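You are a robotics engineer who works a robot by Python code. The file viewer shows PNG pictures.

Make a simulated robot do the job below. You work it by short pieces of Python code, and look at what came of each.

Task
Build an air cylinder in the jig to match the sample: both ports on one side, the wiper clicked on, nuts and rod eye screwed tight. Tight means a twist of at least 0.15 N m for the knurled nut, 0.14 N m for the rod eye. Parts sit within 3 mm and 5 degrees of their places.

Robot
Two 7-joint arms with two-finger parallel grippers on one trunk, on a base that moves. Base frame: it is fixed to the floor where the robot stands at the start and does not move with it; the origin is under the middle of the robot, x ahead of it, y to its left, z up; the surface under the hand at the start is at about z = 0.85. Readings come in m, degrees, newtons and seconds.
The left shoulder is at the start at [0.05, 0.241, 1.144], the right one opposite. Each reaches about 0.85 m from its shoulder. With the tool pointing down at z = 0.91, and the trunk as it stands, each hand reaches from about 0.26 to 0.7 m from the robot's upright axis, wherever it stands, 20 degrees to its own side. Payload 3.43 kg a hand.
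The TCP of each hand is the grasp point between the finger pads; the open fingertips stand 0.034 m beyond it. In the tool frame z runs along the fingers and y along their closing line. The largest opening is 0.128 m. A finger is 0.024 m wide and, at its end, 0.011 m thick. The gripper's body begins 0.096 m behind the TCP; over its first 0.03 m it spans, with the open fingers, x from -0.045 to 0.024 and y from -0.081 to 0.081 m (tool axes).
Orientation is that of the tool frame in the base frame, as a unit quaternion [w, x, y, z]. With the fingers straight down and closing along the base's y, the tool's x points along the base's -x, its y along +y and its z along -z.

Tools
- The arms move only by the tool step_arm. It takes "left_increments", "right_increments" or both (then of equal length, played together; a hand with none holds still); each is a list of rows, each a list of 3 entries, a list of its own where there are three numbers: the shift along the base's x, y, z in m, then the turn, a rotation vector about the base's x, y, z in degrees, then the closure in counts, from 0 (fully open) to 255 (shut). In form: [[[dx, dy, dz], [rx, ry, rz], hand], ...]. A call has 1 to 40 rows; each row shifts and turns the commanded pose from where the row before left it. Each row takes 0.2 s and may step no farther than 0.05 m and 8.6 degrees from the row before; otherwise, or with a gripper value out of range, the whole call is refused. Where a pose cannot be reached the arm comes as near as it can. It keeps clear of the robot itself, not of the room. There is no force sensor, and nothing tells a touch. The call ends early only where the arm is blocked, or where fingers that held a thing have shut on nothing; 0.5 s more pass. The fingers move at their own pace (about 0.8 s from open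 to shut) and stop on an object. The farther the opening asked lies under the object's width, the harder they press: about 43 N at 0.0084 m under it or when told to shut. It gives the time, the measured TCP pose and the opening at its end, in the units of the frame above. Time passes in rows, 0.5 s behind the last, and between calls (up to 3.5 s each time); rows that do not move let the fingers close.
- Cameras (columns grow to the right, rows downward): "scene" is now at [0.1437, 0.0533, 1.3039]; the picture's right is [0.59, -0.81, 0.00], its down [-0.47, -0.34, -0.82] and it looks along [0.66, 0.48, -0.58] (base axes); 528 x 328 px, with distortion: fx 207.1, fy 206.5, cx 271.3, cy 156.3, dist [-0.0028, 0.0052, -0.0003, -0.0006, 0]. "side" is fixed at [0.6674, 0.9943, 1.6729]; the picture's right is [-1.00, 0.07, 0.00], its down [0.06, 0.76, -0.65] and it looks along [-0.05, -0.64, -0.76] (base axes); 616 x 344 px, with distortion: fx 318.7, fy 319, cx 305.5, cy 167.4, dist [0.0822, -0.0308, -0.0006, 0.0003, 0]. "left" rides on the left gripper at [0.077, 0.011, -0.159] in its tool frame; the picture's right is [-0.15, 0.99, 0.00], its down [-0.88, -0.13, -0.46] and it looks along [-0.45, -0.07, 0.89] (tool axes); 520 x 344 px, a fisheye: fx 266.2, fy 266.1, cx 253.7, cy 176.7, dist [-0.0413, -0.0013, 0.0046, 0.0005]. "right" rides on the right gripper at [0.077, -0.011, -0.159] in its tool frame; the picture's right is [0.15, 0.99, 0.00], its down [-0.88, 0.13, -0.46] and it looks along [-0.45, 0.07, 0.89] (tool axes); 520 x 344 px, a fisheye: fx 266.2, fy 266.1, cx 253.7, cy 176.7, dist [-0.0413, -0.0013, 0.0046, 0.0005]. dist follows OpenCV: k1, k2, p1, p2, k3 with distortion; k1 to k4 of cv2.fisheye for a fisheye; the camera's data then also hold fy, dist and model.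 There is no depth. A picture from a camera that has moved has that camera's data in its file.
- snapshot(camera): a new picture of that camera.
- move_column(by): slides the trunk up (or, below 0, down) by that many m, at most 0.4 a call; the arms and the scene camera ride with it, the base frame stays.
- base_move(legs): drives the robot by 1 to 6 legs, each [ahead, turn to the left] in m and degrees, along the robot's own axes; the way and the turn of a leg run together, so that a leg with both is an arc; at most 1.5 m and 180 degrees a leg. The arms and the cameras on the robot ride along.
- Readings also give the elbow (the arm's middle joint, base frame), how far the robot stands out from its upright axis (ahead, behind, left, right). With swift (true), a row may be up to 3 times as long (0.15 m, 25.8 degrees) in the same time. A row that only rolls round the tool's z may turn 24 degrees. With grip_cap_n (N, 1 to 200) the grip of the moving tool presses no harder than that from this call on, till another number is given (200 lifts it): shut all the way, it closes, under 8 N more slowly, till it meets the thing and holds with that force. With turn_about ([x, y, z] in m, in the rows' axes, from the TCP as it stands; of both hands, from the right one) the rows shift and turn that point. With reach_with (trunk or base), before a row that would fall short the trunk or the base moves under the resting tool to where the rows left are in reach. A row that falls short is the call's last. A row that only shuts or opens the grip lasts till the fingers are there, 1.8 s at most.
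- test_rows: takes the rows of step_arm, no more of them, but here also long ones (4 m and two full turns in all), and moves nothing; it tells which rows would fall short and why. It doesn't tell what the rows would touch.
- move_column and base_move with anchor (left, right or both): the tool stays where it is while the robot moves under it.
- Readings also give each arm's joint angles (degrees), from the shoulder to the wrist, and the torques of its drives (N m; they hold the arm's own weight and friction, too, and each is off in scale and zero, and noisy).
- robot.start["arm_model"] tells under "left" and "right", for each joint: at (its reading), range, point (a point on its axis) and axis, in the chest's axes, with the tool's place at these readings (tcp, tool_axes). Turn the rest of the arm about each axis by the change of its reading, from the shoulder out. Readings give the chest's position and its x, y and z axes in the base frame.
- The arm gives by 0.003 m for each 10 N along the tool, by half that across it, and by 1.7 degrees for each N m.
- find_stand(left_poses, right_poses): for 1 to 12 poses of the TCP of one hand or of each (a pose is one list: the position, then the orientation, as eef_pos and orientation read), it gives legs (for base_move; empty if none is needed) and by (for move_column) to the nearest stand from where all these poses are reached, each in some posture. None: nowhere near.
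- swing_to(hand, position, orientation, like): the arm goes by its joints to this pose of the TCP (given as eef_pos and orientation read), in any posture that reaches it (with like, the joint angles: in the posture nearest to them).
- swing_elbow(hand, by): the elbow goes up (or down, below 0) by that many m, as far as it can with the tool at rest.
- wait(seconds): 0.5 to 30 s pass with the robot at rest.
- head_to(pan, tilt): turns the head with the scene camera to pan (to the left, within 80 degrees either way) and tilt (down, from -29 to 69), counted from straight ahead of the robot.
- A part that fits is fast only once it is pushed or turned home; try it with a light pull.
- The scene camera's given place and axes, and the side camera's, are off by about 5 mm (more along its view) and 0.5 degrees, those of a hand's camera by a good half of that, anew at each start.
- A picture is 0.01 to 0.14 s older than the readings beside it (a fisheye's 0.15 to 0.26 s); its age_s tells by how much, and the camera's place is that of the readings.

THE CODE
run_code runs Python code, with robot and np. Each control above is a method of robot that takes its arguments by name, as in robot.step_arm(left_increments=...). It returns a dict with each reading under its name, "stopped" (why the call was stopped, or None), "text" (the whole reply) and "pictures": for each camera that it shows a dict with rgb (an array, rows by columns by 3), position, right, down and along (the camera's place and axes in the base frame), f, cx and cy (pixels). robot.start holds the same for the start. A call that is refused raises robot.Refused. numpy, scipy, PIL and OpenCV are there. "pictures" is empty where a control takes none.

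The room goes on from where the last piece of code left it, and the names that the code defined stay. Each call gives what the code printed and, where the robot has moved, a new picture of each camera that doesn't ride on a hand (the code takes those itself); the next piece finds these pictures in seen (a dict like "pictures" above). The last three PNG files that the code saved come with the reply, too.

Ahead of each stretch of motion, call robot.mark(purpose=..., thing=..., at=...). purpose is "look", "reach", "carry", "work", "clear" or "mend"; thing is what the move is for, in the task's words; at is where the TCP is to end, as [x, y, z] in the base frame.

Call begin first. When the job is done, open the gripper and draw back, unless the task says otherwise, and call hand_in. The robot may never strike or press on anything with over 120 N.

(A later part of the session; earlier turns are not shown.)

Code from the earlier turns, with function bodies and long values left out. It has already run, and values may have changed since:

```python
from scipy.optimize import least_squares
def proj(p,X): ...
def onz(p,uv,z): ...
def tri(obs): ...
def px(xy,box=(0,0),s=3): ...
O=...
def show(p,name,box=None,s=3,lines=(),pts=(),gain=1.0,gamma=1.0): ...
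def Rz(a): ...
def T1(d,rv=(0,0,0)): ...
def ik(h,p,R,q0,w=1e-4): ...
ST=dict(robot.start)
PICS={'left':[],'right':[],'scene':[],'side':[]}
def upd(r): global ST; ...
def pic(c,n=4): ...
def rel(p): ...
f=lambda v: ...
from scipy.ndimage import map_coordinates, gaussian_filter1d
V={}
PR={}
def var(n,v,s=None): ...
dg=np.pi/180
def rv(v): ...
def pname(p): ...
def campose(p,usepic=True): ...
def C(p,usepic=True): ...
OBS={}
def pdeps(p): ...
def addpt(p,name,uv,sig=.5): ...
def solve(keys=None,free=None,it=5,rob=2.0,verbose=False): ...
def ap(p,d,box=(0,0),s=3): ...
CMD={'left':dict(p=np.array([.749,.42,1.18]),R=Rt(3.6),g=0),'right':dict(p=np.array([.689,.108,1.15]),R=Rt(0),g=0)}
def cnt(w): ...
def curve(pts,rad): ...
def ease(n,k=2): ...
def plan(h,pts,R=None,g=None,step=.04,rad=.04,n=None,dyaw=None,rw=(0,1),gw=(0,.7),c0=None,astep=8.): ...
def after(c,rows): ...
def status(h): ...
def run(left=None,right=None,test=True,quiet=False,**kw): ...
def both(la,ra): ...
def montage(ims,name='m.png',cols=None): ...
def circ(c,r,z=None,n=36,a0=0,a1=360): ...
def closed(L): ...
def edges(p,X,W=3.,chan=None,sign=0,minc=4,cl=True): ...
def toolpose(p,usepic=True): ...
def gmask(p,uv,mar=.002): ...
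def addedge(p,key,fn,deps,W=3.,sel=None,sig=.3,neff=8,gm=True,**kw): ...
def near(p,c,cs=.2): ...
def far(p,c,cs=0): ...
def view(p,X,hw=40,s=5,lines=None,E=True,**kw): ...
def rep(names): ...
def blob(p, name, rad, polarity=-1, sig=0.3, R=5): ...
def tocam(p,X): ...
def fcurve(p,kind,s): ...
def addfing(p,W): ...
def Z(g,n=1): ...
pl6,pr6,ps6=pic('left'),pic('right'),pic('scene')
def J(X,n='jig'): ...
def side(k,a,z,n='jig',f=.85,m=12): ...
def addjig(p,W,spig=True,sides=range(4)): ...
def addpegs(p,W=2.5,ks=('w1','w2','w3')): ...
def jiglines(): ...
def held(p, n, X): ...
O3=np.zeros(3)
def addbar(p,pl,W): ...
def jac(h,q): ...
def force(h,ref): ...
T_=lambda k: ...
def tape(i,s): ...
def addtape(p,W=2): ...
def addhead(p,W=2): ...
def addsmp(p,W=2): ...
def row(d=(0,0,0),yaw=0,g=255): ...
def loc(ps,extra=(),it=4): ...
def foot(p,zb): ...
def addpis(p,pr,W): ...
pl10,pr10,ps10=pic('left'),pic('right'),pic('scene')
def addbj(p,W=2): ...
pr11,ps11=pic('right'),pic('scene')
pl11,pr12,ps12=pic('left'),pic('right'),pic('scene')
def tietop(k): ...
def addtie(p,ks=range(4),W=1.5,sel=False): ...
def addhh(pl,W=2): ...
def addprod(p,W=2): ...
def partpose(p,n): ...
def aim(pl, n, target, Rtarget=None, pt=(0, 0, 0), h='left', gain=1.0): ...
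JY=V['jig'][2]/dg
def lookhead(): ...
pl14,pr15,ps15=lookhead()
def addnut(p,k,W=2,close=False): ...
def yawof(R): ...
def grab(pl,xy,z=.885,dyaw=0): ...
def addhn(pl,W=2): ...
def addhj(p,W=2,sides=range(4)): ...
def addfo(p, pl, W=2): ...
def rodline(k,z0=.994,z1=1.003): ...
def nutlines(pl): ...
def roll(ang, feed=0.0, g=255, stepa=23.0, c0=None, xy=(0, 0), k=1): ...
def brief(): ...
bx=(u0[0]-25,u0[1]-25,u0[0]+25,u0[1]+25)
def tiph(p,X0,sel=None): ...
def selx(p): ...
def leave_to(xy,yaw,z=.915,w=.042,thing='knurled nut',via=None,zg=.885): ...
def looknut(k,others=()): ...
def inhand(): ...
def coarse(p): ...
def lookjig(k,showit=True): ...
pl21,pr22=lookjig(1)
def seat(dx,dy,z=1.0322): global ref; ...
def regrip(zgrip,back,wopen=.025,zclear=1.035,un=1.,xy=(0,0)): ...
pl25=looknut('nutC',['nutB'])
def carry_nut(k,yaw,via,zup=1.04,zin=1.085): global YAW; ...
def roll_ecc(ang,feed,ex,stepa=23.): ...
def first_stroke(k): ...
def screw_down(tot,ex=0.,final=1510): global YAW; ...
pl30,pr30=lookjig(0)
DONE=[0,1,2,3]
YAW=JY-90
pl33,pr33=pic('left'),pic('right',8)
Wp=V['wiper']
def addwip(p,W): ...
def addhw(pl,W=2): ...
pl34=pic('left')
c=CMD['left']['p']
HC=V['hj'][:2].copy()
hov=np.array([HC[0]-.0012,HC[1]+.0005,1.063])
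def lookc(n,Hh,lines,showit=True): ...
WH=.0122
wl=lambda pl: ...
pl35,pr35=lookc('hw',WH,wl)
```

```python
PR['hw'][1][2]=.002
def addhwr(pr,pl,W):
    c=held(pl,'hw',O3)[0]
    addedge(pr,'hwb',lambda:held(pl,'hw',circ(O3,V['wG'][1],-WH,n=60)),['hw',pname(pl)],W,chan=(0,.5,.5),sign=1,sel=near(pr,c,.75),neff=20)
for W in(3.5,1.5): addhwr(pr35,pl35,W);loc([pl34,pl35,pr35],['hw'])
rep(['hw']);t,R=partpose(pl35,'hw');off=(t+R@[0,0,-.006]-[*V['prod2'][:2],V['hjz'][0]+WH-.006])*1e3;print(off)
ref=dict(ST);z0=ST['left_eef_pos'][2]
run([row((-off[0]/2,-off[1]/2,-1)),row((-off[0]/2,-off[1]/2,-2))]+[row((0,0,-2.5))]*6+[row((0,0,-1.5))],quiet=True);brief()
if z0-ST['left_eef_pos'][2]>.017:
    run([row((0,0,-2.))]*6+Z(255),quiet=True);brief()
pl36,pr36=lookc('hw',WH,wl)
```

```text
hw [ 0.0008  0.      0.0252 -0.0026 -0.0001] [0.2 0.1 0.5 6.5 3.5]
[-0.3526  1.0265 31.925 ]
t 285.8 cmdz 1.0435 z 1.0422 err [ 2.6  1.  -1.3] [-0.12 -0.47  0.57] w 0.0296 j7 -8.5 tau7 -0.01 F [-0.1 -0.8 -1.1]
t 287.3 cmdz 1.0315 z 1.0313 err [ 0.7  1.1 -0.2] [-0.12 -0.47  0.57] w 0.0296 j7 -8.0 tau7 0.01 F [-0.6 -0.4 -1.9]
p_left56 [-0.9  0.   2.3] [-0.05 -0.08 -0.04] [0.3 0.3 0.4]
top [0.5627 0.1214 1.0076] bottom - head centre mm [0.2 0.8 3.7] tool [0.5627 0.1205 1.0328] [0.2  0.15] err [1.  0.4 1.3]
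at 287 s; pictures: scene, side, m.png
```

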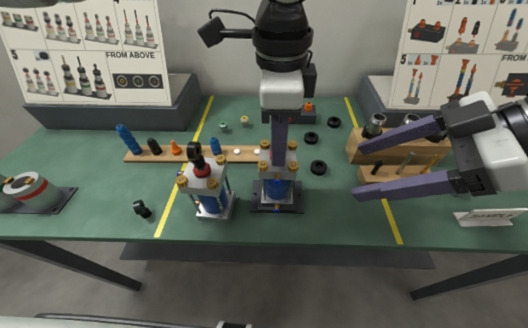

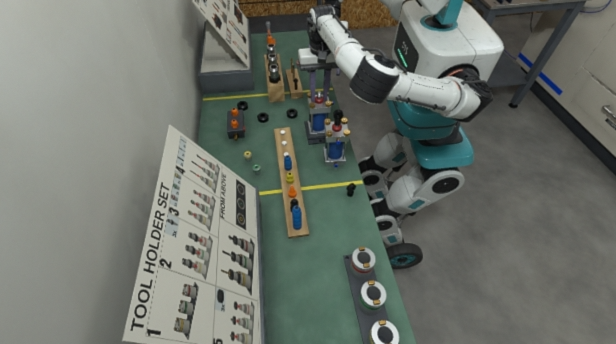

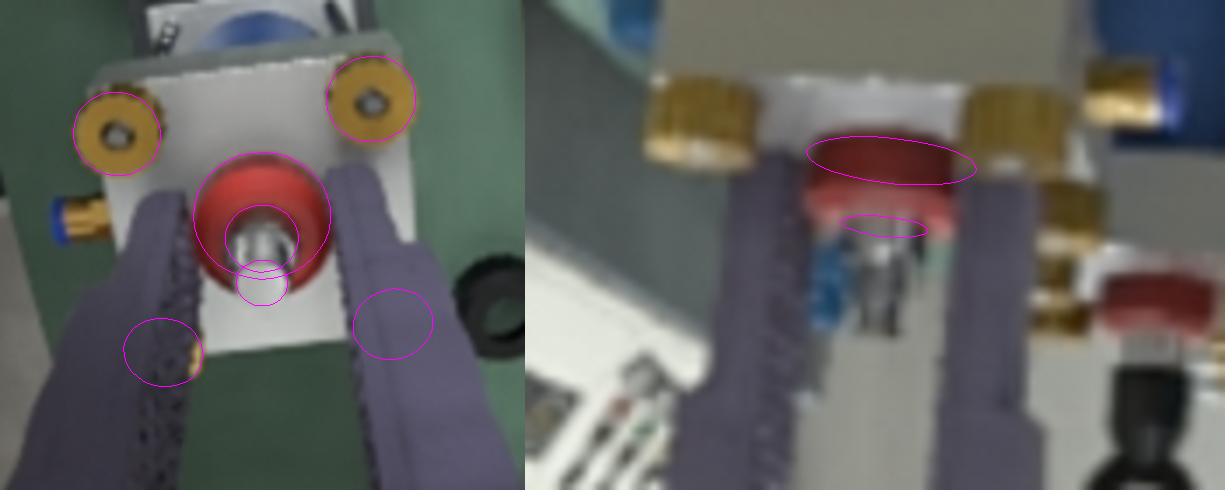

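```python
robot.mark(purpose='work',thing='wiper',at=[HC[0],HC[1],1.029])
def wiperz(pr):
    q=C(pr);z=V['hjz'][0]+.001
    for W in(4,1.5):
        c=np.array([*V['hj'][:2],z]);X=circ(c,.0153,n=90);E,N,ok=edges(pr,X,W,chan=(0,.5,.5),sign=1);ok&=near(pr,c,.8)(X)
        z=least_squares(lambda v:np.sum((proj(q,circ(c,.0153,v[0],n=90)[ok])-E[ok])*N[ok],1),[z],x_scale=1e-3).x[0]
    return round((z-V['hjz'][0])*1e3,1)
def lookr():
    pr=pic('right',6)
    for W in(3,1.5):
        b=addhj(pr,W,(2,3));addjig(pr,W,sides=(0,2,3));addpegs(pr,ks=('w1','w3'));addtape(pr,W);PR[b][1][:]=1e-5;loc([pr],[b])
    return pr
print('gap',wiperz(pr36))
run([row((0,-.2,-1.5))]*2+[row((0,0,-1.5))]*5,quiet=True);brief()
pr37=lookr();print('gap',wiperz(pr37))
pl37=pic('left')
montage([show(pl37,None,(bx[0]-10,bx[1]-10,bx[2]+10,bx[3]+10),5),view(pr37,V['prod']-[0.015,0,.02],(55,25),7,lines=[],gamma=.8)])
```

```text
gap 1.9
t 289.0 cmdz 1.0210 z 1.0294 err [ 1.8 -0.4  8.4] [-0.11 -0.63  0.57] w 0.0296 j7 -7.9 tau7 0.01 F [  0.1  -3.5 -21.5]
gap 0.9
at 289 s; pictures: scene, side, m.png
```

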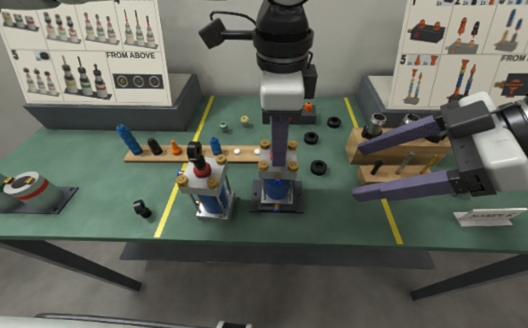

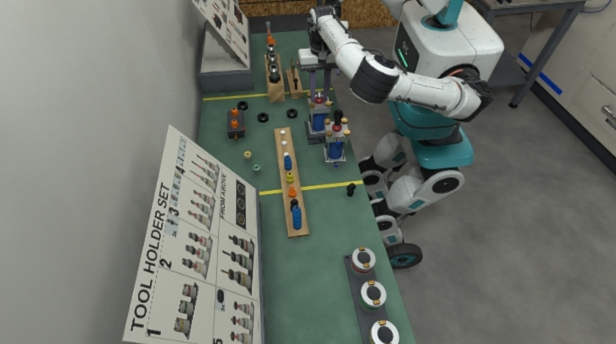

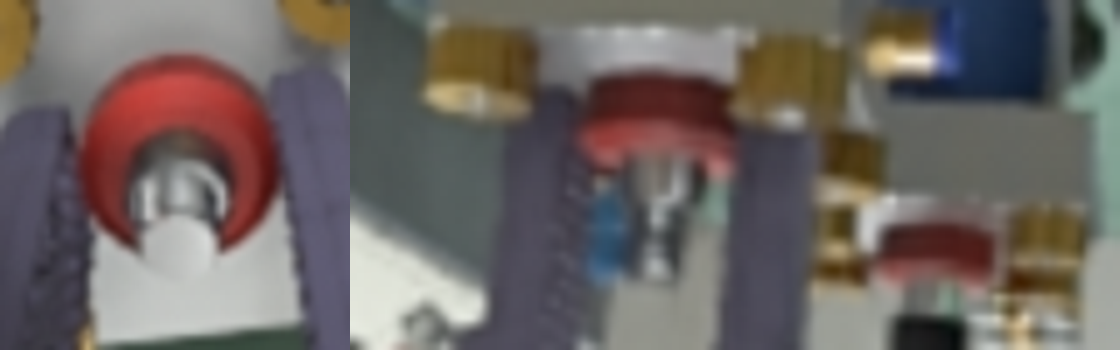

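```python
def wiperz(pr,c0=None,z0=None):
    c0=V['hj'][:2] if c0 is None else c0;z0=z0 or V['hjz'][0]
    q=C(pr);z=z0+.001
    for W in(4,1.5):
        c=np.array([*c0,z]);X=circ(c,.0153,n=90);E,N,ok=edges(pr,X,W,chan=(0,.5,.5),sign=1);ok&=near(pr,c,.8)(X)
        z=least_squares(lambda v:np.sum((proj(q,circ(c,.0153,v[0],n=90)[ok])-E[ok])*N[ok],1),[z],x_scale=1e-3).x[0]
    return round((z-z0)*1e3,1)
X=side(3,V['hdG'][0],V['smpG'][0],n='smp',f=.4);E,N,ok=edges(pr37,X,2,cl=False,chan=(.5,0,.5),sign=-1);print('sample edge px',np.sum((E-proj(C(pr37),X))*N,1).mean())
print('sample',wiperz(pr37,V['smp'][:2],V['smpG'][0]))
run([row((0,0,-1.5))]*3,quiet=True);brief();print('gap',wiperz(lookr()))
run([row((0,0,3.5))]*3+[row((0,0,2)),row((0,0,1.5)),row((0,0,1.))]+Z(255),quiet=True);brief();print('gap',wiperz(lookr()))
```

```text
sample edge px 0.4022617615673378
sample 1.0
t 289.9 cmdz 1.0165 z 1.0293 err [ 1.7 -0.3 12.8] [-0.19 -0.71  0.65] w 0.0296 j7 -8.0 tau7 -0.12 F [  2.   -3.2 -28. ]
gap 0.6
t 291.3 cmdz 1.0315 z 1.0295 err [ 2.2 -0.4 -2. ] [-0.11 -0.63  0.49] w 0.0296 j7 -7.9 tau7 -0.09 F [ 0.1 -0.8  3.2]
gap 0.9
at 291 s; pictures: scene, side
```

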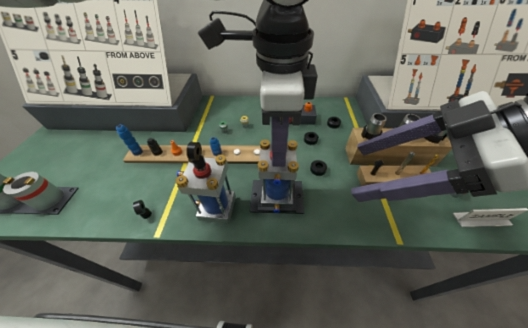

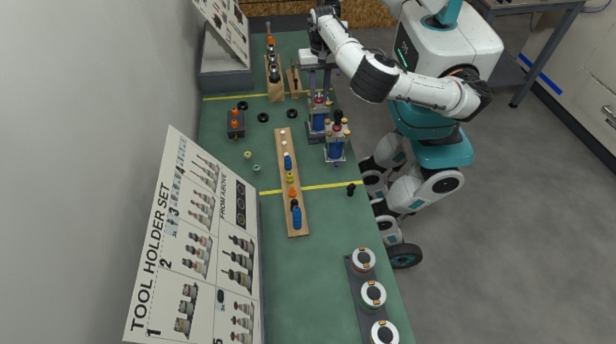

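```python
run([row((0,0,1.3))]+Z(255),quiet=True);brief();print('gap',wiperz(lookr()))
# rod eye, from the pictures so far
E0=tri([(C(PICS[c][0]),uv) for c,uv in O['eyetop']]+[(C(PICS['left'][1]),px((925,271)))])[0];print(E0)
montage([view(p,E0-[0,0,.015],24,6,lines=[],gamma=.55) for p in(PICS['left'][1],PICS['left'][0],pl6,PICS['scene'][2],pl25)]+[view(p,[*V['smp'][:2],1.035],32,4.5,lines=[],gamma=.55) for p in(pr12,pr11,PICS['left'][1],pl6)],cols=5)
```

```text
t 291.8 cmdz 1.0328 z 1.0308 err [ 3.3  0.7 -2. ] [ 0.13 -0.54  0.57] w 0.0296 j7 -8.0 tau7 -0.11 F [-0.5 -0.   7.9]
gap 1.3
[0.4882 0.4129 0.8928]
at 292 s; pictures: scene, side, m.png
```

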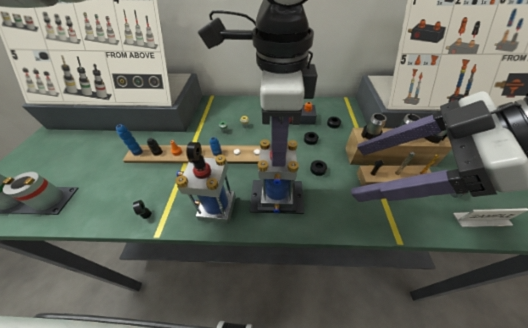

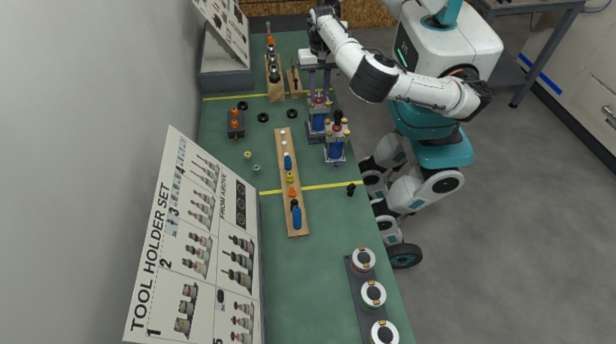

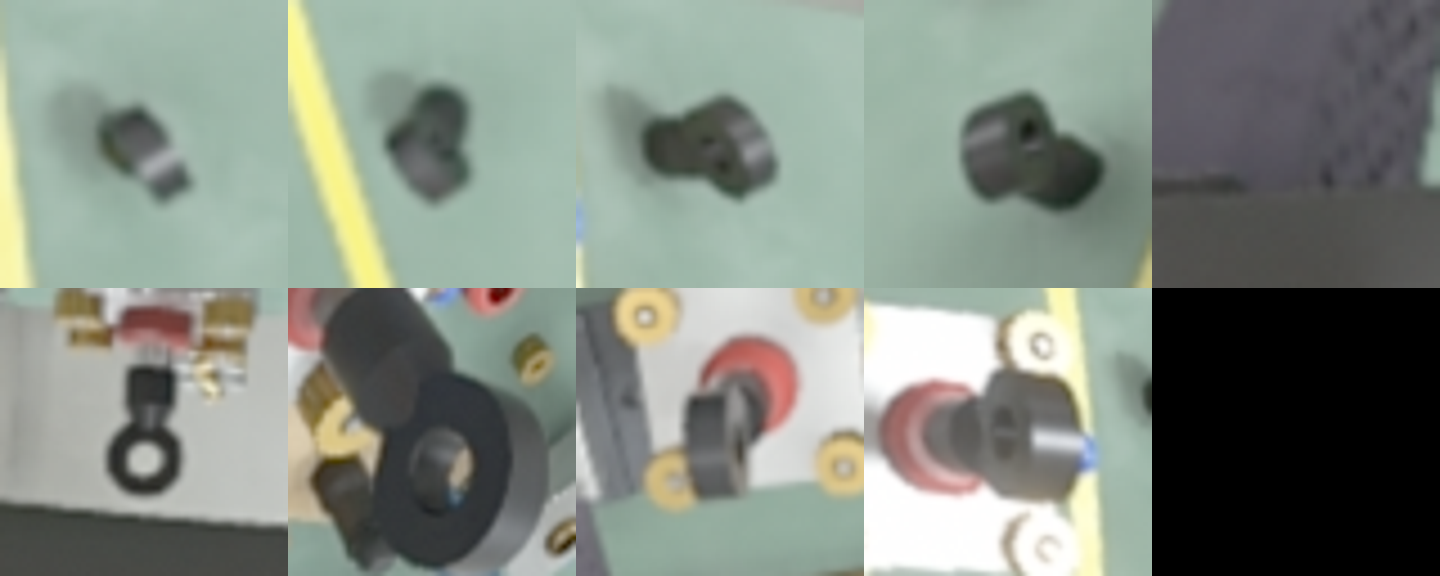

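```python
from scipy.spatial import ConvexHull
from scipy.special import erf
EG=np.array([.0095,.016,.0065,.0145,.006,.036])  # shank r, shank h, neck r, ring R, half thickness, ring centre z
def eyeparts(g):
    a=np.linspace(0,2*np.pi,32,endpoint=False)
    ring=np.concatenate([np.c_[g[3]*np.cos(a),np.full(32,s*g[4]),g[5]+g[3]*np.sin(a)] for s in(1,-1)])
    return [np.r_[circ(O3,g[0],0,24),circ(O3,g[0],g[1],24),circ(O3,g[2],g[5]-g[3]+.001,24)],ring]
def sdf(q,parts,U):
    D=[]
    for X in parts:
        eq=ConvexHull(proj(q,X)).equations;D.append((U@eq[:,:2].T+eq[:,2]).max(1))
    return np.min(D,0)
def outline(q,parts,n=60):
    out=[];Ns=[]
    for i,X in enumerate(parts):
        uv=proj(q,X);h=ConvexHull(uv);c=uv[np.r_[h.vertices,h.vertices[0]]];s=np.r_[0,np.cumsum(np.linalg.norm(np.diff(c,axis=0),axis=1))]
        t=np.linspace(0,s[-1],n,endpoint=False);U=np.c_[np.interp(t,s,c[:,0]),np.interp(t,s,c[:,1])];N=h.equations[np.argmax(U@h.equations[:,:2].T+h.equations[:,2],1),:2]
        k=sdf(q,[parts[1-i]],U)>.7;out.append(U[k]);Ns.append(N[k])
    return np.concatenate(out),np.concatenate(Ns)
def siledges(p,parts,W,gm=True,minc=8):
    U,N=outline(C(p),parts);s=np.arange(-W-1.5,W+1.51,.125);Q=U[:,None]+s[None,:,None]*N[:,None]
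    I=map_coordinates(p['f32'][...,1],[Q[...,1],Q[...,0]],order=3,mode='nearest');S=gaussian_filter1d(I,3,axis=1,order=1)*8
    k=np.argmax(np.where(np.abs(s)<=W,S*(1-.3*(s/W)**2),-1e9),1);E=U+s[k][:,None]*N;ok=(S[np.arange(len(k)),k]>minc)&(np.abs(s[k])<W-.1)
    if gm: ok&=gmask(p,E,.0005)
    return E[ok]
def eyeat(v,g): return [X@Rz(v[3]).T+v[:3] for X in eyeparts(g)]
d=np.diff(onz(C(PICS['left'][1]),[px((912,255)),px((934,288))],.89),axis=0)[0]
EV=np.array([E0[0],E0[1],V['ztab'][0]+.0005,np.degrees(np.arctan2(d[1],d[0]))]);SV=np.array([*V['smp'][:2],1.009,0]);print(EV)
EP=[PICS['left'][1],PICS['left'][0],pl6,PICS['scene'][2],PICS['right'][2],pr10,ps6,PICS['right'][0]];SP=[pr12,pr33,PICS['left'][1],pl6,pr10,pr11]
for W in(3,2,1.5):
    A=[(C(p),siledges(p,eyeat(EV,EG),W)) for p in EP];B=[(C(p),siledges(p,eyeat(SV,EG),W)) for p in SP]
    def f(x):
        ev=np.r_[x[:2],EV[2],x[2]];return np.concatenate([sdf(q,eyeat(ev,x[7:]),E) for q,E in A]+[sdf(q,eyeat(x[3:7],x[7:]),E) for q,E in B])
    r=least_squares(f,np.r_[EV[[0,1,3]],SV,EG],loss='cauchy',f_scale=.4,x_scale=[1e-3,1e-3,2]+[1e-3]*3+[2]+[1e-3]*6,diff_step=None);x=r.x
    EV[[0,1,3]]=x[:3];SV=x[3:7];EG=x[7:];print(EV,SV,EG,np.median(np.abs(r.fun)))
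```

```text
[ 0.4882  0.4129  0.849  30.7628]
[ 0.4881  0.4114  0.849  29.3392] [ 0.5192  0.255   1.0084 -0.9056] [0.01   0.0151 0.0064 0.0145 0.0059 0.035 ] 0.15333447758085583
[ 0.4881  0.4113  0.849  29.0997] [ 0.5192  0.2551  1.0083 -0.8797] [0.0101 0.0151 0.0064 0.0145 0.0058 0.0349] 0.13637651503691472
[ 0.4881  0.4113  0.849  29.1671] [ 0.5192  0.2551  1.0083 -0.9025] [0.01   0.015  0.0064 0.0145 0.0058 0.0349] 0.12676075500220918
at 292 s; pictures: none, as the robot has not moved
```

```python
run([row((0,0,-2.5))]*4,quiet=True);brief();print('gap',wiperz(lookr()))
c=CMD['left']['p'];g=cnt(.042)
robot.mark(purpose='clear',thing='wiper',at=[c[0],c[1],1.1])
run([row((0,0,3.5)),row((0,0,3.),g=g),row(g=g)],quiet=True)
robot.mark(purpose='reach',thing='rod eye',at=[EV[0],EV[1],.909])
rows=plan('left',[[c[0],c[1],1.12],(.55,.21,1.14),(.505,.345,1.14),(EV[0]-.001,EV[1],1.06),(EV[0]-.0012,EV[1]+.001,.926)],dyaw=EV[3]-.4-YAW,rw=(.15,.85),rad=.035,step=.04)+Z(g,3)
run(rows);YAW=EV[3]-.4
pl38=pic('left');pr38=lookr();print('gap',wiperz(pr38))
def addsil(p,key,fn,deps,W,**kw):
    E=siledges(p,fn(),W,**kw)
    OBS[(pname(p),key)]=dict(deps=pdeps(p)+deps,f=lambda:sdf(C(p),fn(),E)/.3,w=min(1,12/len(E)),E=E,fn=lambda:fn()[1][:32])
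for W in(4,2,1.5):
    addtape(pl38,W);addsil(pl38,'eye',lambda:eyeat(EV,EG),[],W);loc([pl38])
rep([pname(pl38)]);t,R=toolpose(pl38);print(t,R[:,2],yawof(R),t-CMD['left']['p'],np.median(np.abs(OBS[(pname(pl38),'eye')]['f']()))*.3)
montage([view(pl38,EV[:3]+[0,0,.03],(50,40),5,gamma=.7),view(pr38,V['prod']-[0.015,0,.02],(55,28),7,lines=[],gamma=.8)])
```

```text
t 292.9 cmdz 1.0228 z 1.032 err [ 1.1 -0.9  9.2] [-0.11 -0.79  0.65] w 0.0296 j7 -7.7 tau7 -0.04 F [  1.1  -5.2 -13.7]
gap 0.9
left t 299.2 cmd [0.4869 0.4123 0.926 ] err mm [3.2 1.3 0.2] deg [ 0.24 -0.34  0.42] w 0.042 
   q [123.5, 75.3, -122.6, 130.2, 96.1, -84.8, 81.5] tau [7.18, -4.11, 5.17, -1.29, 0.06, -0.06, -0.04] chest z 1.144
gap 1.2
p_left58 [ 0.2 -0.4  0. ] [-0.01 -0.01  0.  ] [0.4 0.3 0.7]
[0.4892 0.4136 0.9262] [ 0.001  -0.0012 -1.    ] 29.437178576409273 [0.0023 0.0013 0.0002] 0.2404658958580228
at 299 s; pictures: scene, side, m.png
```

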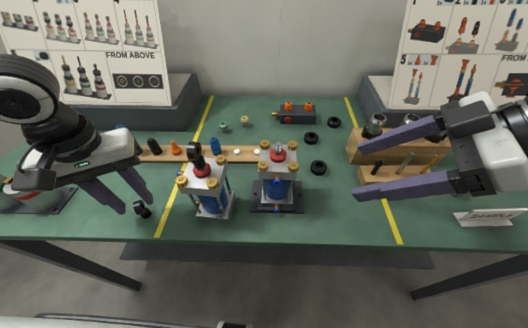

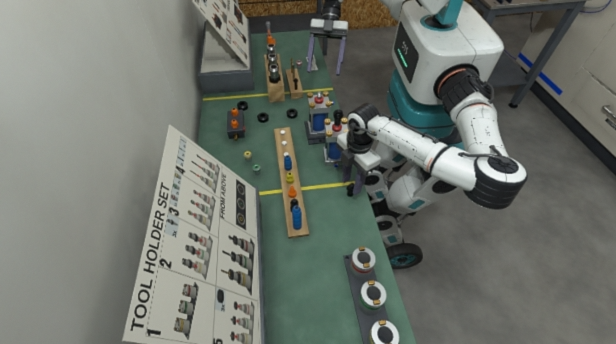

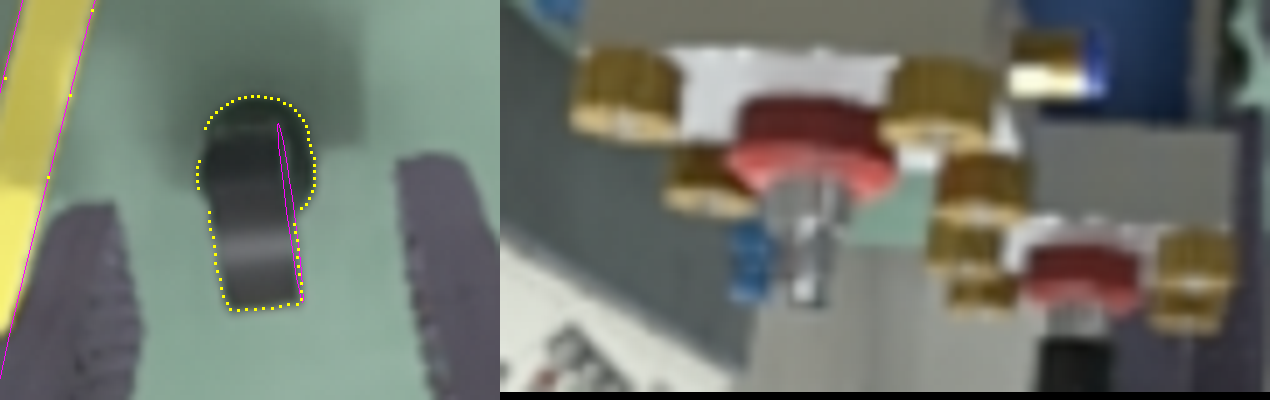

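```python
c=CMD['left']['p'];d=np.r_[EV[:2],.909]-t
run(plan('left',[c+[d[0],d[1],d[2]*.3],c+d],step=.005,rad=.003)+Z(g)+Z(255,3))
pl39=pic('left')
var('he',[0,0,.060,0,0],[.002,.0001,.0015,.3*dg,.1*dg])
def heparts(pl): return [held(pl,'he',X) for X in eyeparts(EG)]
for W in(4,2,1.5):
    addtape(pl39,W);addsil(pl39,'eye',lambda:heparts(pl39),['he'],W)
    OBS[(pname(pl39),'ontab')]=dict(deps=['he',pname(pl39)],f=lambda:(held(pl39,'he',O3)[0][2:]-EV[2])/2e-4);loc([pl39],['he'])
rep(['he']);print(toolpose(pl39)[0],held(pl39,'he',O3))
assert .009<ST['left_gripper_width']<.014
c=CMD['left']['p'];hov=np.array([HC[0]-.0012,HC[1]+.001,1.0276+.060+.008])
robot.mark(purpose='carry',thing='rod eye',at=[HC[0],HC[1],1.08])
run(plan('left',[[c[0],c[1],1.0],(.585,.33,1.12),(.60,.21,1.13),(hov[0],hov[1],1.125),hov],dyaw=78-YAW,rw=(.2,.9),rad=.04,step=.035)+Z(255,3));YAW=78
el=lambda pl:[closed(held(pl,'he',circ(O3,EG[0],z))) for z in(0,EG[1])]+[closed(heparts(pl)[1][:32]),closed(heparts(pl)[1][32:]),closed(circ(V['prod2'],.005))]
pl40,pr40=lookc('he',0,el)
```

```text
left t 301.8 cmd [0.4858 0.41   0.9088] err mm [2.2 0.1 0.4] deg [ 0.32 -0.2   0.42] w 0.0113 
   q [120.9, 74.7, -123.6, 130.9, 93.4, -82.1, 82.8] tau [6.87, -4.6, 5.24, -1.14, 0.05, 0.13, -0.03] chest z 1.144
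he [-0.0012  0.      0.0594  0.0074 -0.0001] [0.2 0.1 0.6 4.3 1.7]
[0.4887 0.4093 0.9085] [[0.4899 0.41   0.8491]]
left t 305.9 cmd [0.5613 0.1216 1.0956] err mm [3.1 0.7 1.7] deg [0.26 0.16 0.39] w 0.0113 
   q [131.8, 13.1, -107.9, 89.5, 130.8, -85.4, 146.5] tau [11.38, 2.23, 4.8, -4.76, 0.04, -0.06, -0.05] chest z 1.144
p_left60 [-0.6  0.4 -0.5] [0.02 0.03 0.03] [0.3 0.4 0.5]
top [0.5632 0.1214 1.0381] bottom - head centre mm [ 0.7  0.8 46.4] tool [0.5632 0.1203 1.0975] [-0.13 -0.1 ] err [ 1.8 -1.3  1.9]
at 306 s; pictures: scene, side, m.png
```

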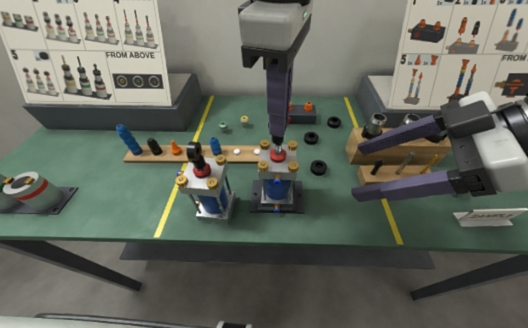

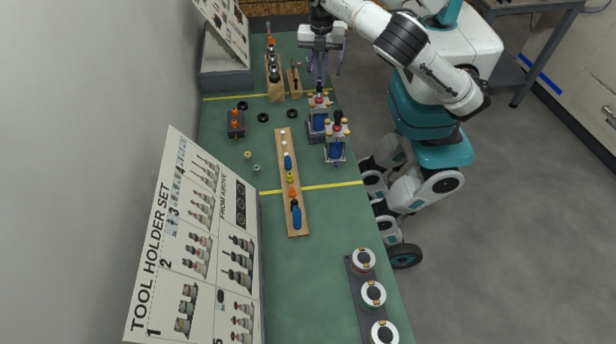

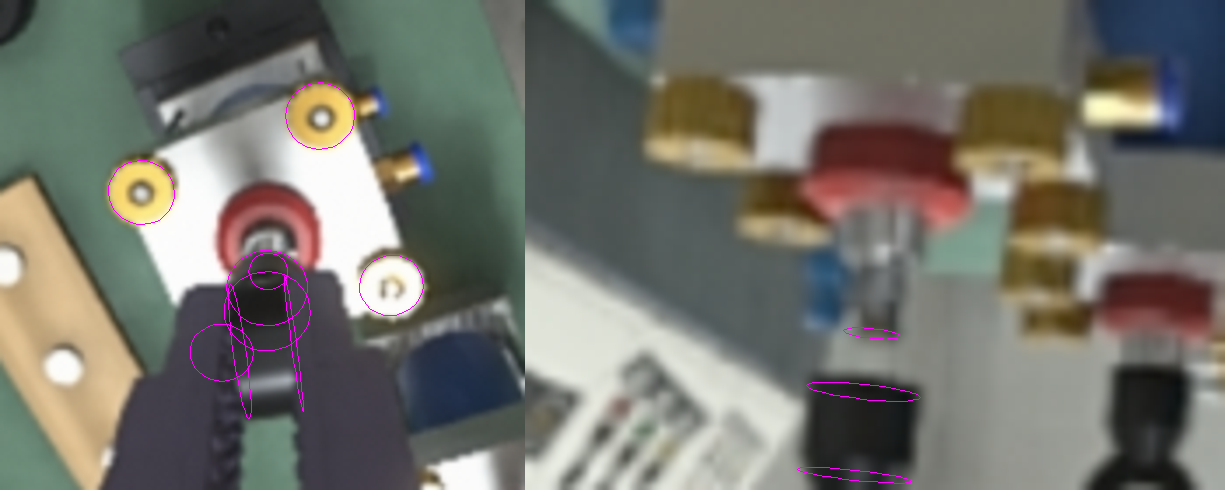

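```python
ref=dict(ST);z0=ST['left_eef_pos'][2]
run([row((-.25,-.35,-.8)),row((-.25,-.35,-1.4))]+[row((0,0,-1.7))]*7+Z(255),quiet=True);brief()
def eyez(pr,z):
    q=C(pr)
    for W in(4,1.5):
        c=np.array([*V['prod2'][:2],z]);X=circ(c,.01,n=90);E,N,ok=edges(pr,X,W,chan=(.5,.25,.25),sign=1);ok&=near(pr,c,.75)(X)
        z=least_squares(lambda v:np.sum((proj(q,circ(c,.01,v[0],n=90)[ok])-E[ok])*N[ok],1),[z],x_scale=1e-3,loss='soft_l1',f_scale=.3).x[0]
    return round(z,4)
pl41,pr41=lookc('he',0,el);print(eyez(pr40,1.037),eyez(pr41,ST['left_eef_pos'][2]-.06))
```

```text
t 308.1 cmdz 1.0815 z 1.083 err [2.4 1.3 1.5] [0.03 0.27 0.55] w 0.0113 j7 147.3 tau7 0.02 F [-0.1  3.  -1.8]
p_left61 [-0.4 -0.3 -0.9] [-0.02  0.08  0.07] [0.3 0.4 0.5]
top [0.5628 0.1211 1.0229] bottom - head centre mm [ 0.3  0.5 31.2] tool [0.5627 0.1203 1.0823] [-0.06 -0.42] err [ 1.8 -0.6  0.8]
1.0368 1.0222
at 308 s; pictures: scene, side, m.png
```

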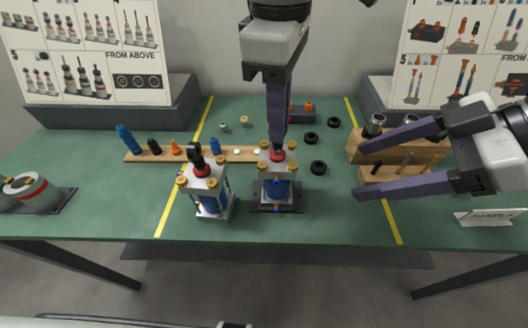

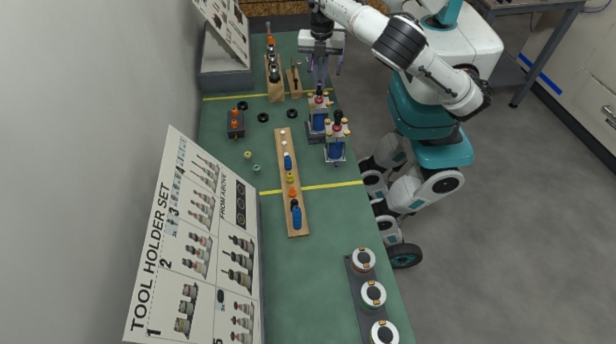

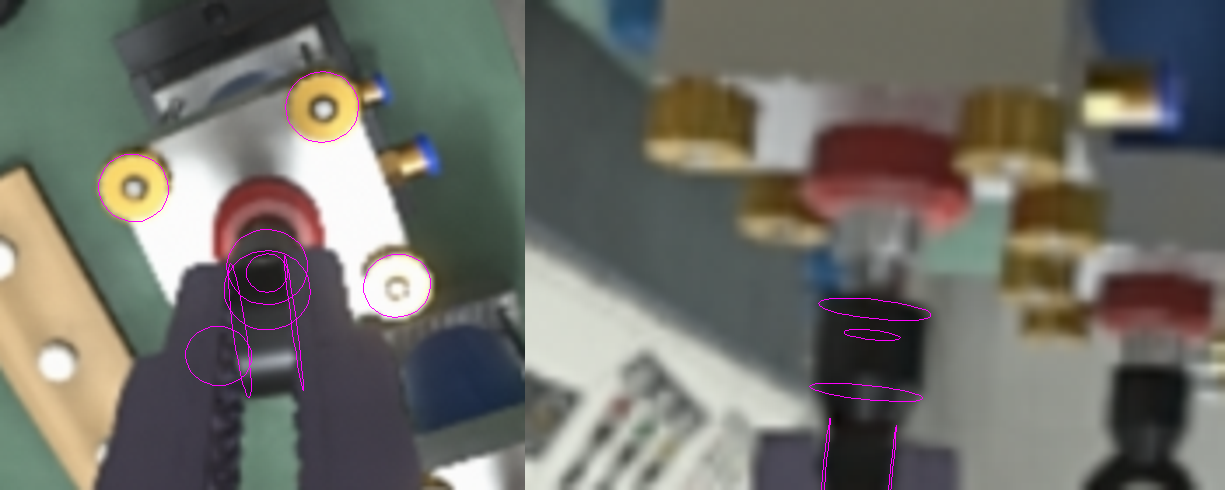

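```python
run([row((0,-.3,-1.3)),row((0,-.3,-1.4)),row((0,0,-1.3))]+Z(255),quiet=True);brief()
pr42=lookr();print(eyez(pr42,1.020))
```

```text
t 308.9 cmdz 1.0775 z 1.0821 err [3.4 0.3 4.6] [0.17 0.09 0.55] w 0.0113 j7 147.5 tau7 -0.02 F [-0.3  1.6 -9. ]
1.0175
at 309 s; pictures: scene, side
```

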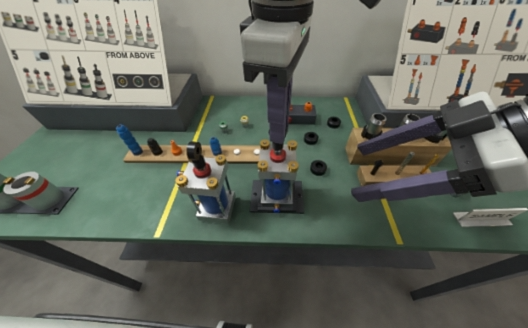

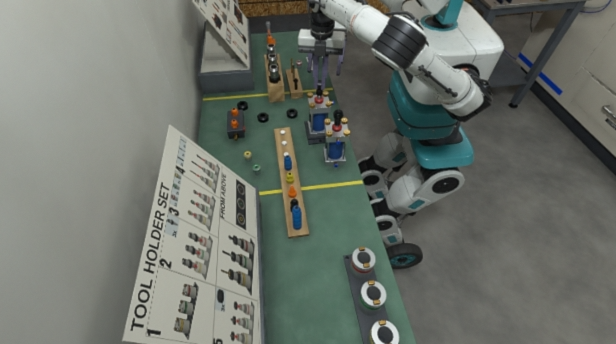

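```python
ax=CMD['left']['R'][:,2]
rr=lambda a:[[0.,0.,0.],(ax*a).tolist(),255]
print(robot.test_rows(left_increments=[rr(20)]*15+[rr(10)]*10)['text'])
print(robot.test_rows(left_increments=[rr(-10)]*10)['text'])
print(eyez(pr42,1.022))
view(pr42,V['prod']-[0.015,0,.01],(55,28),7,lines=[],gamma=.8).save('m.png')
```

```text
left hand would fall short: row 19, 20, 21, 22, 23, 24, 25 (row 19: joint 6, 7 at its end (1 is at the shoulder); short by 0.002 m and 6.0 degrees; another posture of the arm reaches the last pose; with reach_with the robot looks for a place from which the rows are in reach)
left hand would fall short: row 6, 7, 8, 9, 10 (row 6: joint 5, 7 at its end (1 is at the shoulder); short by 0.001 m and 10.0 degrees; another posture of the arm reaches the last pose; with reach_with the robot looks for a place from which the rows are in reach)
1.0222
at 309 s; pictures: scene, side, m.png
```

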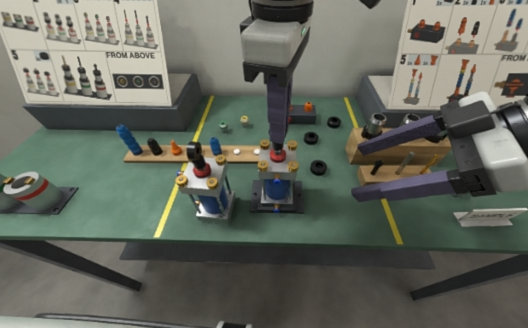

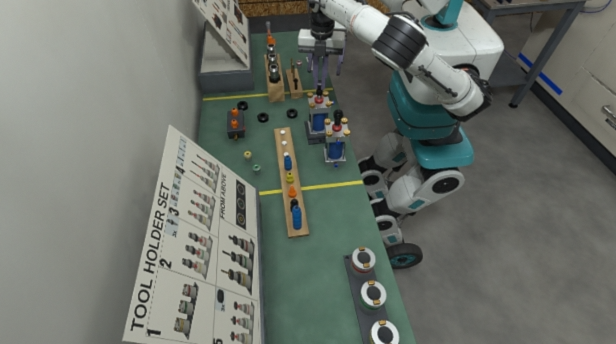

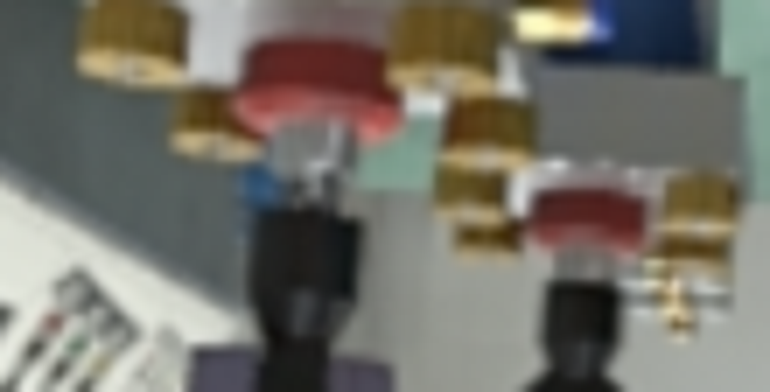

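```python
robot.mark(purpose='work',thing='rod eye',at=[HC[0],HC[1],1.074])
run(roll_ecc(322,.5,V['he'][0],stepa=20)+Z(255,2),quiet=True);tot=322;YAW-=322;brief()
pr43=lookr();print(eyez(pr43,1.0215))
view(pr43,V['prod']-[0.015,0,.01],(55,28),7,lines=[],gamma=.8).save('m.png')
```

```text
t 313.0 cmdz 1.0770 z 1.0804 err [3.  0.  3.4] [0.32 0.26 0.5 ] w 0.0113 j7 -163.0 tau7 -0.05 F [-2.3 -0.1 -3.1]
1.0205
at 313 s; pictures: scene, side, m.png
```

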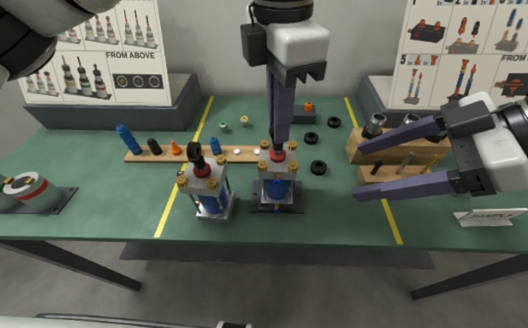

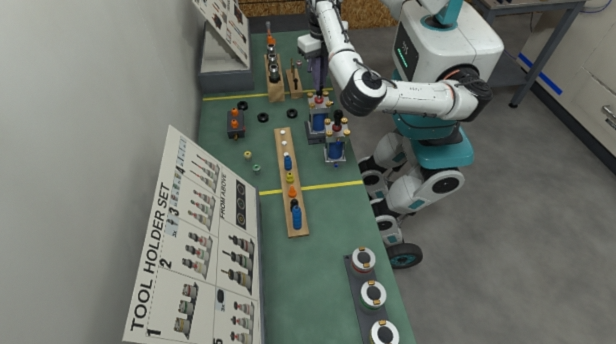

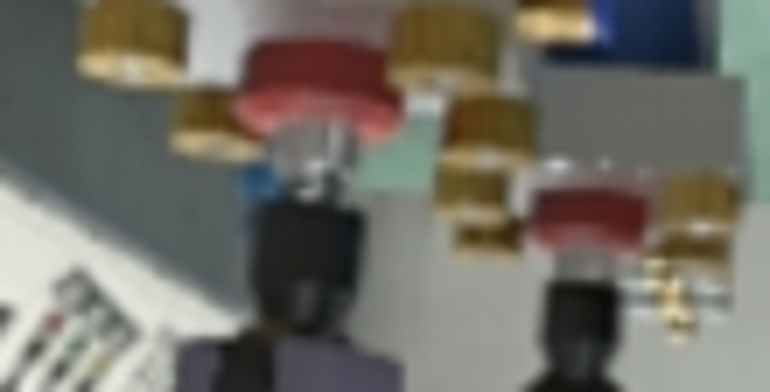

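```python
def eyestroke(back,fwd,first=False):
    global tot,YAW
    zg=1.0808-tot/360*1.75e-3;xy=(CMD['left']['R']@[V['he'][0],0,0])[:2]*1e3 if first else (0,0)
    un=(zg-CMD['left']['p'][2])*1e3;g=cnt(.042)
    rows=[row((0,0,un),g=g),row(g=g)]+roll(-back,g=g,xy=xy,stepa=22)+Z(g)+[row(g=255)]
    r2=roll(fwd,fwd/360*1.75+.8,stepa=20)+Z(255)
    t=robot.test_rows(left_increments=rows)['text'];assert 'every row' in t,t
    run(rows,quiet=True);assert ST['left_gripper_width']<.0135,ST['left_gripper_width'];print(ST['left_joint angles'])
    run(r2,quiet=True);tot+=fwd;YAW+=back-fwd;print(tot,end=' ');brief();print('eye z',eyez(lookr(),1.0222-tot/360*1.75e-3))
eyestroke(360,360,True)
eyestroke(360,360)
```

```text
[144.6, 6.3, -126.9, 91.5, 147.4, -72.6, 173.0]
682 t 322.8 cmdz 1.0767 z 1.0789 err [3.7 1.6 2.2] [0.35 0.51 0.4 ] w 0.0113 j7 -163.7 tau7 -0.08 F [ 0.  -1.6 -1.1]
eye z 1.0187
[144.8, 6.0, -127.3, 91.6, 147.8, -72.2, 172.9]
1042 t 333.2 cmdz 1.0749 z 1.0785 err [3.7 0.5 3.6] [0.29 0.42 0.24] w 0.0113 j7 -163.8 tau7 -0.08 F [-0.7 -0.3 -1.2]
eye z 1.0182
at 333 s; pictures: scene, side
```

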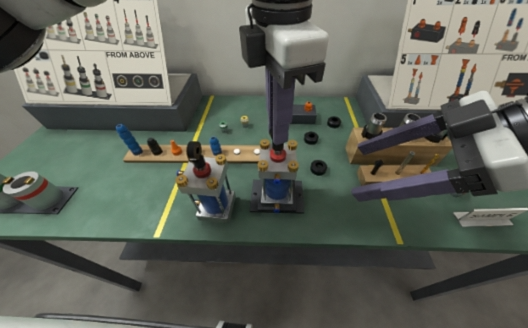

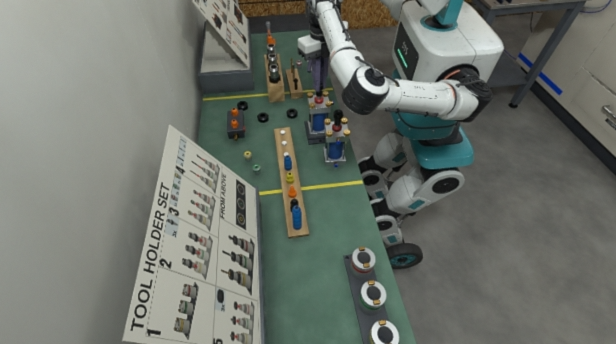

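```python
ps_=[pr42]+PICS['right'][-3:]
zs=np.arange(1.008,1.042,.001)
for p in ps_:
    q=C(p);u=q['position'][:2]-V['prod2'][:2];a=np.degrees(np.arctan2(u[1],u[0]))
    print(np.round([np.mean(map_coordinates(p['f32'].mean(2),proj(q,circ(V['prod2'],.01,z,15,a-35,a+35)).T[::-1],order=1)) for z in zs[:20]]).astype(int),[eyez(p,z) for z in(1.017,1.019,1.021)])
montage([view(p,[*V['prod2'][:2],1.02],(20,24),9,lines=[],gamma=.7) for p in ps_])
```

```text
[ 98  97  97  97  99 104 112 105  91  78  68  66  62  54  40  24  17  16  17  17] [np.float64(1.0166), np.float64(1.0169), np.float64(1.0222)]
[ 96  95  95  94  95 101 110 102  88  75  67  69  56  36  20  17  18  19  19  19] [np.float64(1.0167), np.float64(1.0201), np.float64(1.0205)]
[ 91  92  95  97  99 100  98  95  86  75  62  41  23  15  16  17  17  18  18  18] [np.float64(1.0187), np.float64(1.0187), np.float64(1.0188)]
[ 87  86  87  90  93 100 111 107  96  81  61  35  21  17  18  18  18  18  19  19] [np.float64(1.0182), np.float64(1.0182), np.float64(1.0182)]
at 333 s; pictures: m.png
```

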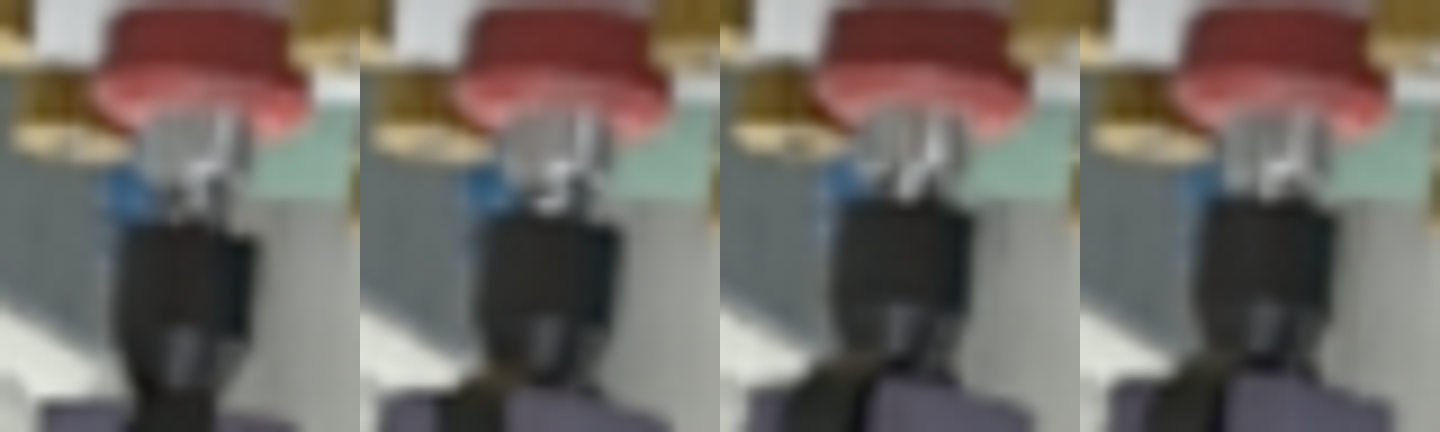

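```python
def eyeregrip(back):
    global YAW
    zg=1.0800-tot/360*1.75e-3;un=(zg-CMD['left']['p'][2])*1e3;g=cnt(.042)
    run([row((0,0,un),g=g),row(g=g)]+roll(-back,g=g,stepa=22)+Z(g)+[row(g=255)],quiet=True);YAW+=back;brief()
    assert ST['left_gripper_width']<.0135
    print('eye z',eyez(lookr(),1.0222-tot/360*1.75e-3))
def eyeturn(a,extra=0):
    global tot,YAW
    run(roll(a,a/360*1.75+extra,stepa=20),quiet=True);tot+=a;YAW-=a;print(tot,end=' ');brief();print('eye z',eyez(lookr(),max(1.015,1.0222-tot/360*1.75e-3)))
eyeregrip(360)
eyeturn(300,1.8)
if ST['left_joint torques'][6]>-.2: eyeturn(60)
```

```text
t 338.9 cmdz 1.0749 z 1.079 err [3.1 1.8 4.1] [0.22 0.32 0.91] w 0.0113 j7 173.4 tau7 -0.04 F [ 3.9  1.3 -1.9]
eye z 1.018
1342 t 342.7 cmdz 1.0717 z 1.0762 err [ 2.2 -0.4  4.5] [-0.07  0.52  0.56] w 0.0113 j7 -104.2 tau7 -0.08 F [ 0.8 -0.2 -2.9]
eye z 1.0165
1402 t 344.0 cmdz 1.0714 z 1.0766 err [2.6 1.4 5.2] [0.22 0.32 0.56] w 0.0113 j7 -163.6 tau7 -0.1 F [-1.2 -1.  -3.4]
eye z 1.0156
at 344 s; pictures: scene, side
```

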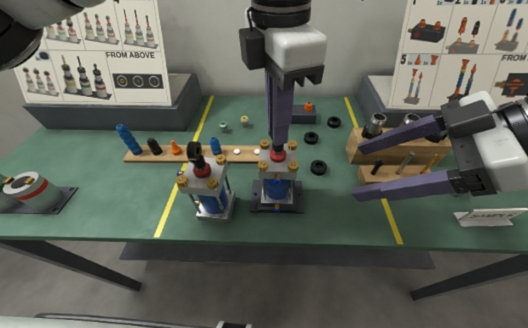

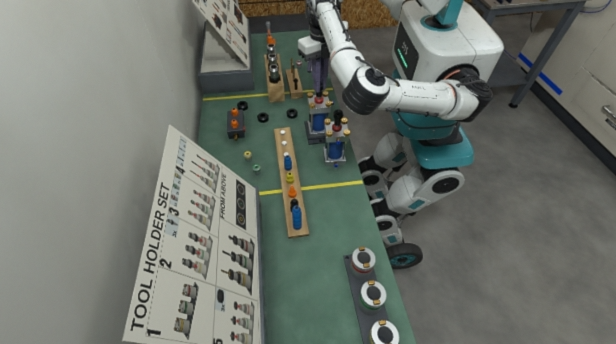

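```python
eyeregrip(180)
eyeturn(30,1.5)
n=0
while ST['left_joint torques'][6]>-.28 and n<6:
    eyeturn(25 if ST['left_joint torques'][6]>-.17 else 15);n+=1
view(PICS['right'][-1],V['prod']-[0.015,0,.01],(55,28),7,lines=[],gamma=.8).save('m.png')
```

```text
t 347.9 cmdz 1.0732 z 1.0757 err [3.9 0.4 2.5] [-0.06  0.09  0.81] w 0.0113 j7 9.6 tau7 -0.04 F [ 1.1  0.9 -0.3]
eye z 1.0163
1432 t 348.7 cmdz 1.0715 z 1.0755 err [3.4 0.6 4. ] [-0.4  -0.14  0.76] w 0.0113 j7 -18.5 tau7 -0.07 F [-0.   0.4 -2.1]
eye z 1.0157
1457 t 349.8 cmdz 1.0714 z 1.0754 err [3.5 0.7 4. ] [-0.25  0.13  0.49] w 0.0113 j7 -42.4 tau7 -0.04 F [-0.2  0.2 -1.9]
eye z 1.0158
1482 t 350.5 cmdz 1.0713 z 1.0753 err [3.4 0.8 4. ] [-0.32  0.09  0.72] w 0.0113 j7 -66.1 tau7 -0.07 F [-1.1  0.5 -1.8]
eye z 1.0157
1507 t 351.2 cmdz 1.0712 z 1.0752 err [4.1 0.7 4. ] [-0.14  0.7   0.59] w 0.0113 j7 -90.6 tau7 -0.08 F [-0.6 -0.1 -3.7]
eye z 1.0156
1532 t 351.9 cmdz 1.0711 z 1.0748 err [ 1.5 -0.2  3.7] [-0.15  0.56  0.67] w 0.0113 j7 -114.8 tau7 -0.07 F [-1.8 -0.6 -3.4]
eye z 1.0155
1557 t 352.6 cmdz 1.0709 z 1.0746 err [ 1.4 -0.6  3.7] [0.23 0.41 0.46] w 0.0113 j7 -139.1 tau7 -0.08 F [-2.3 -0.8 -5.3]
eye z 1.0154
1582 t 353.3 cmdz 1.0708 z 1.0745 err [ 1.3 -0.3  3.7] [0.22 0.32 0.66] w 0.0113 j7 -163.4 tau7 -0.07 F [-2.9  1.5 -5.2]
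eye z 1.0154
at 353 s; pictures: scene, side, m.png
```

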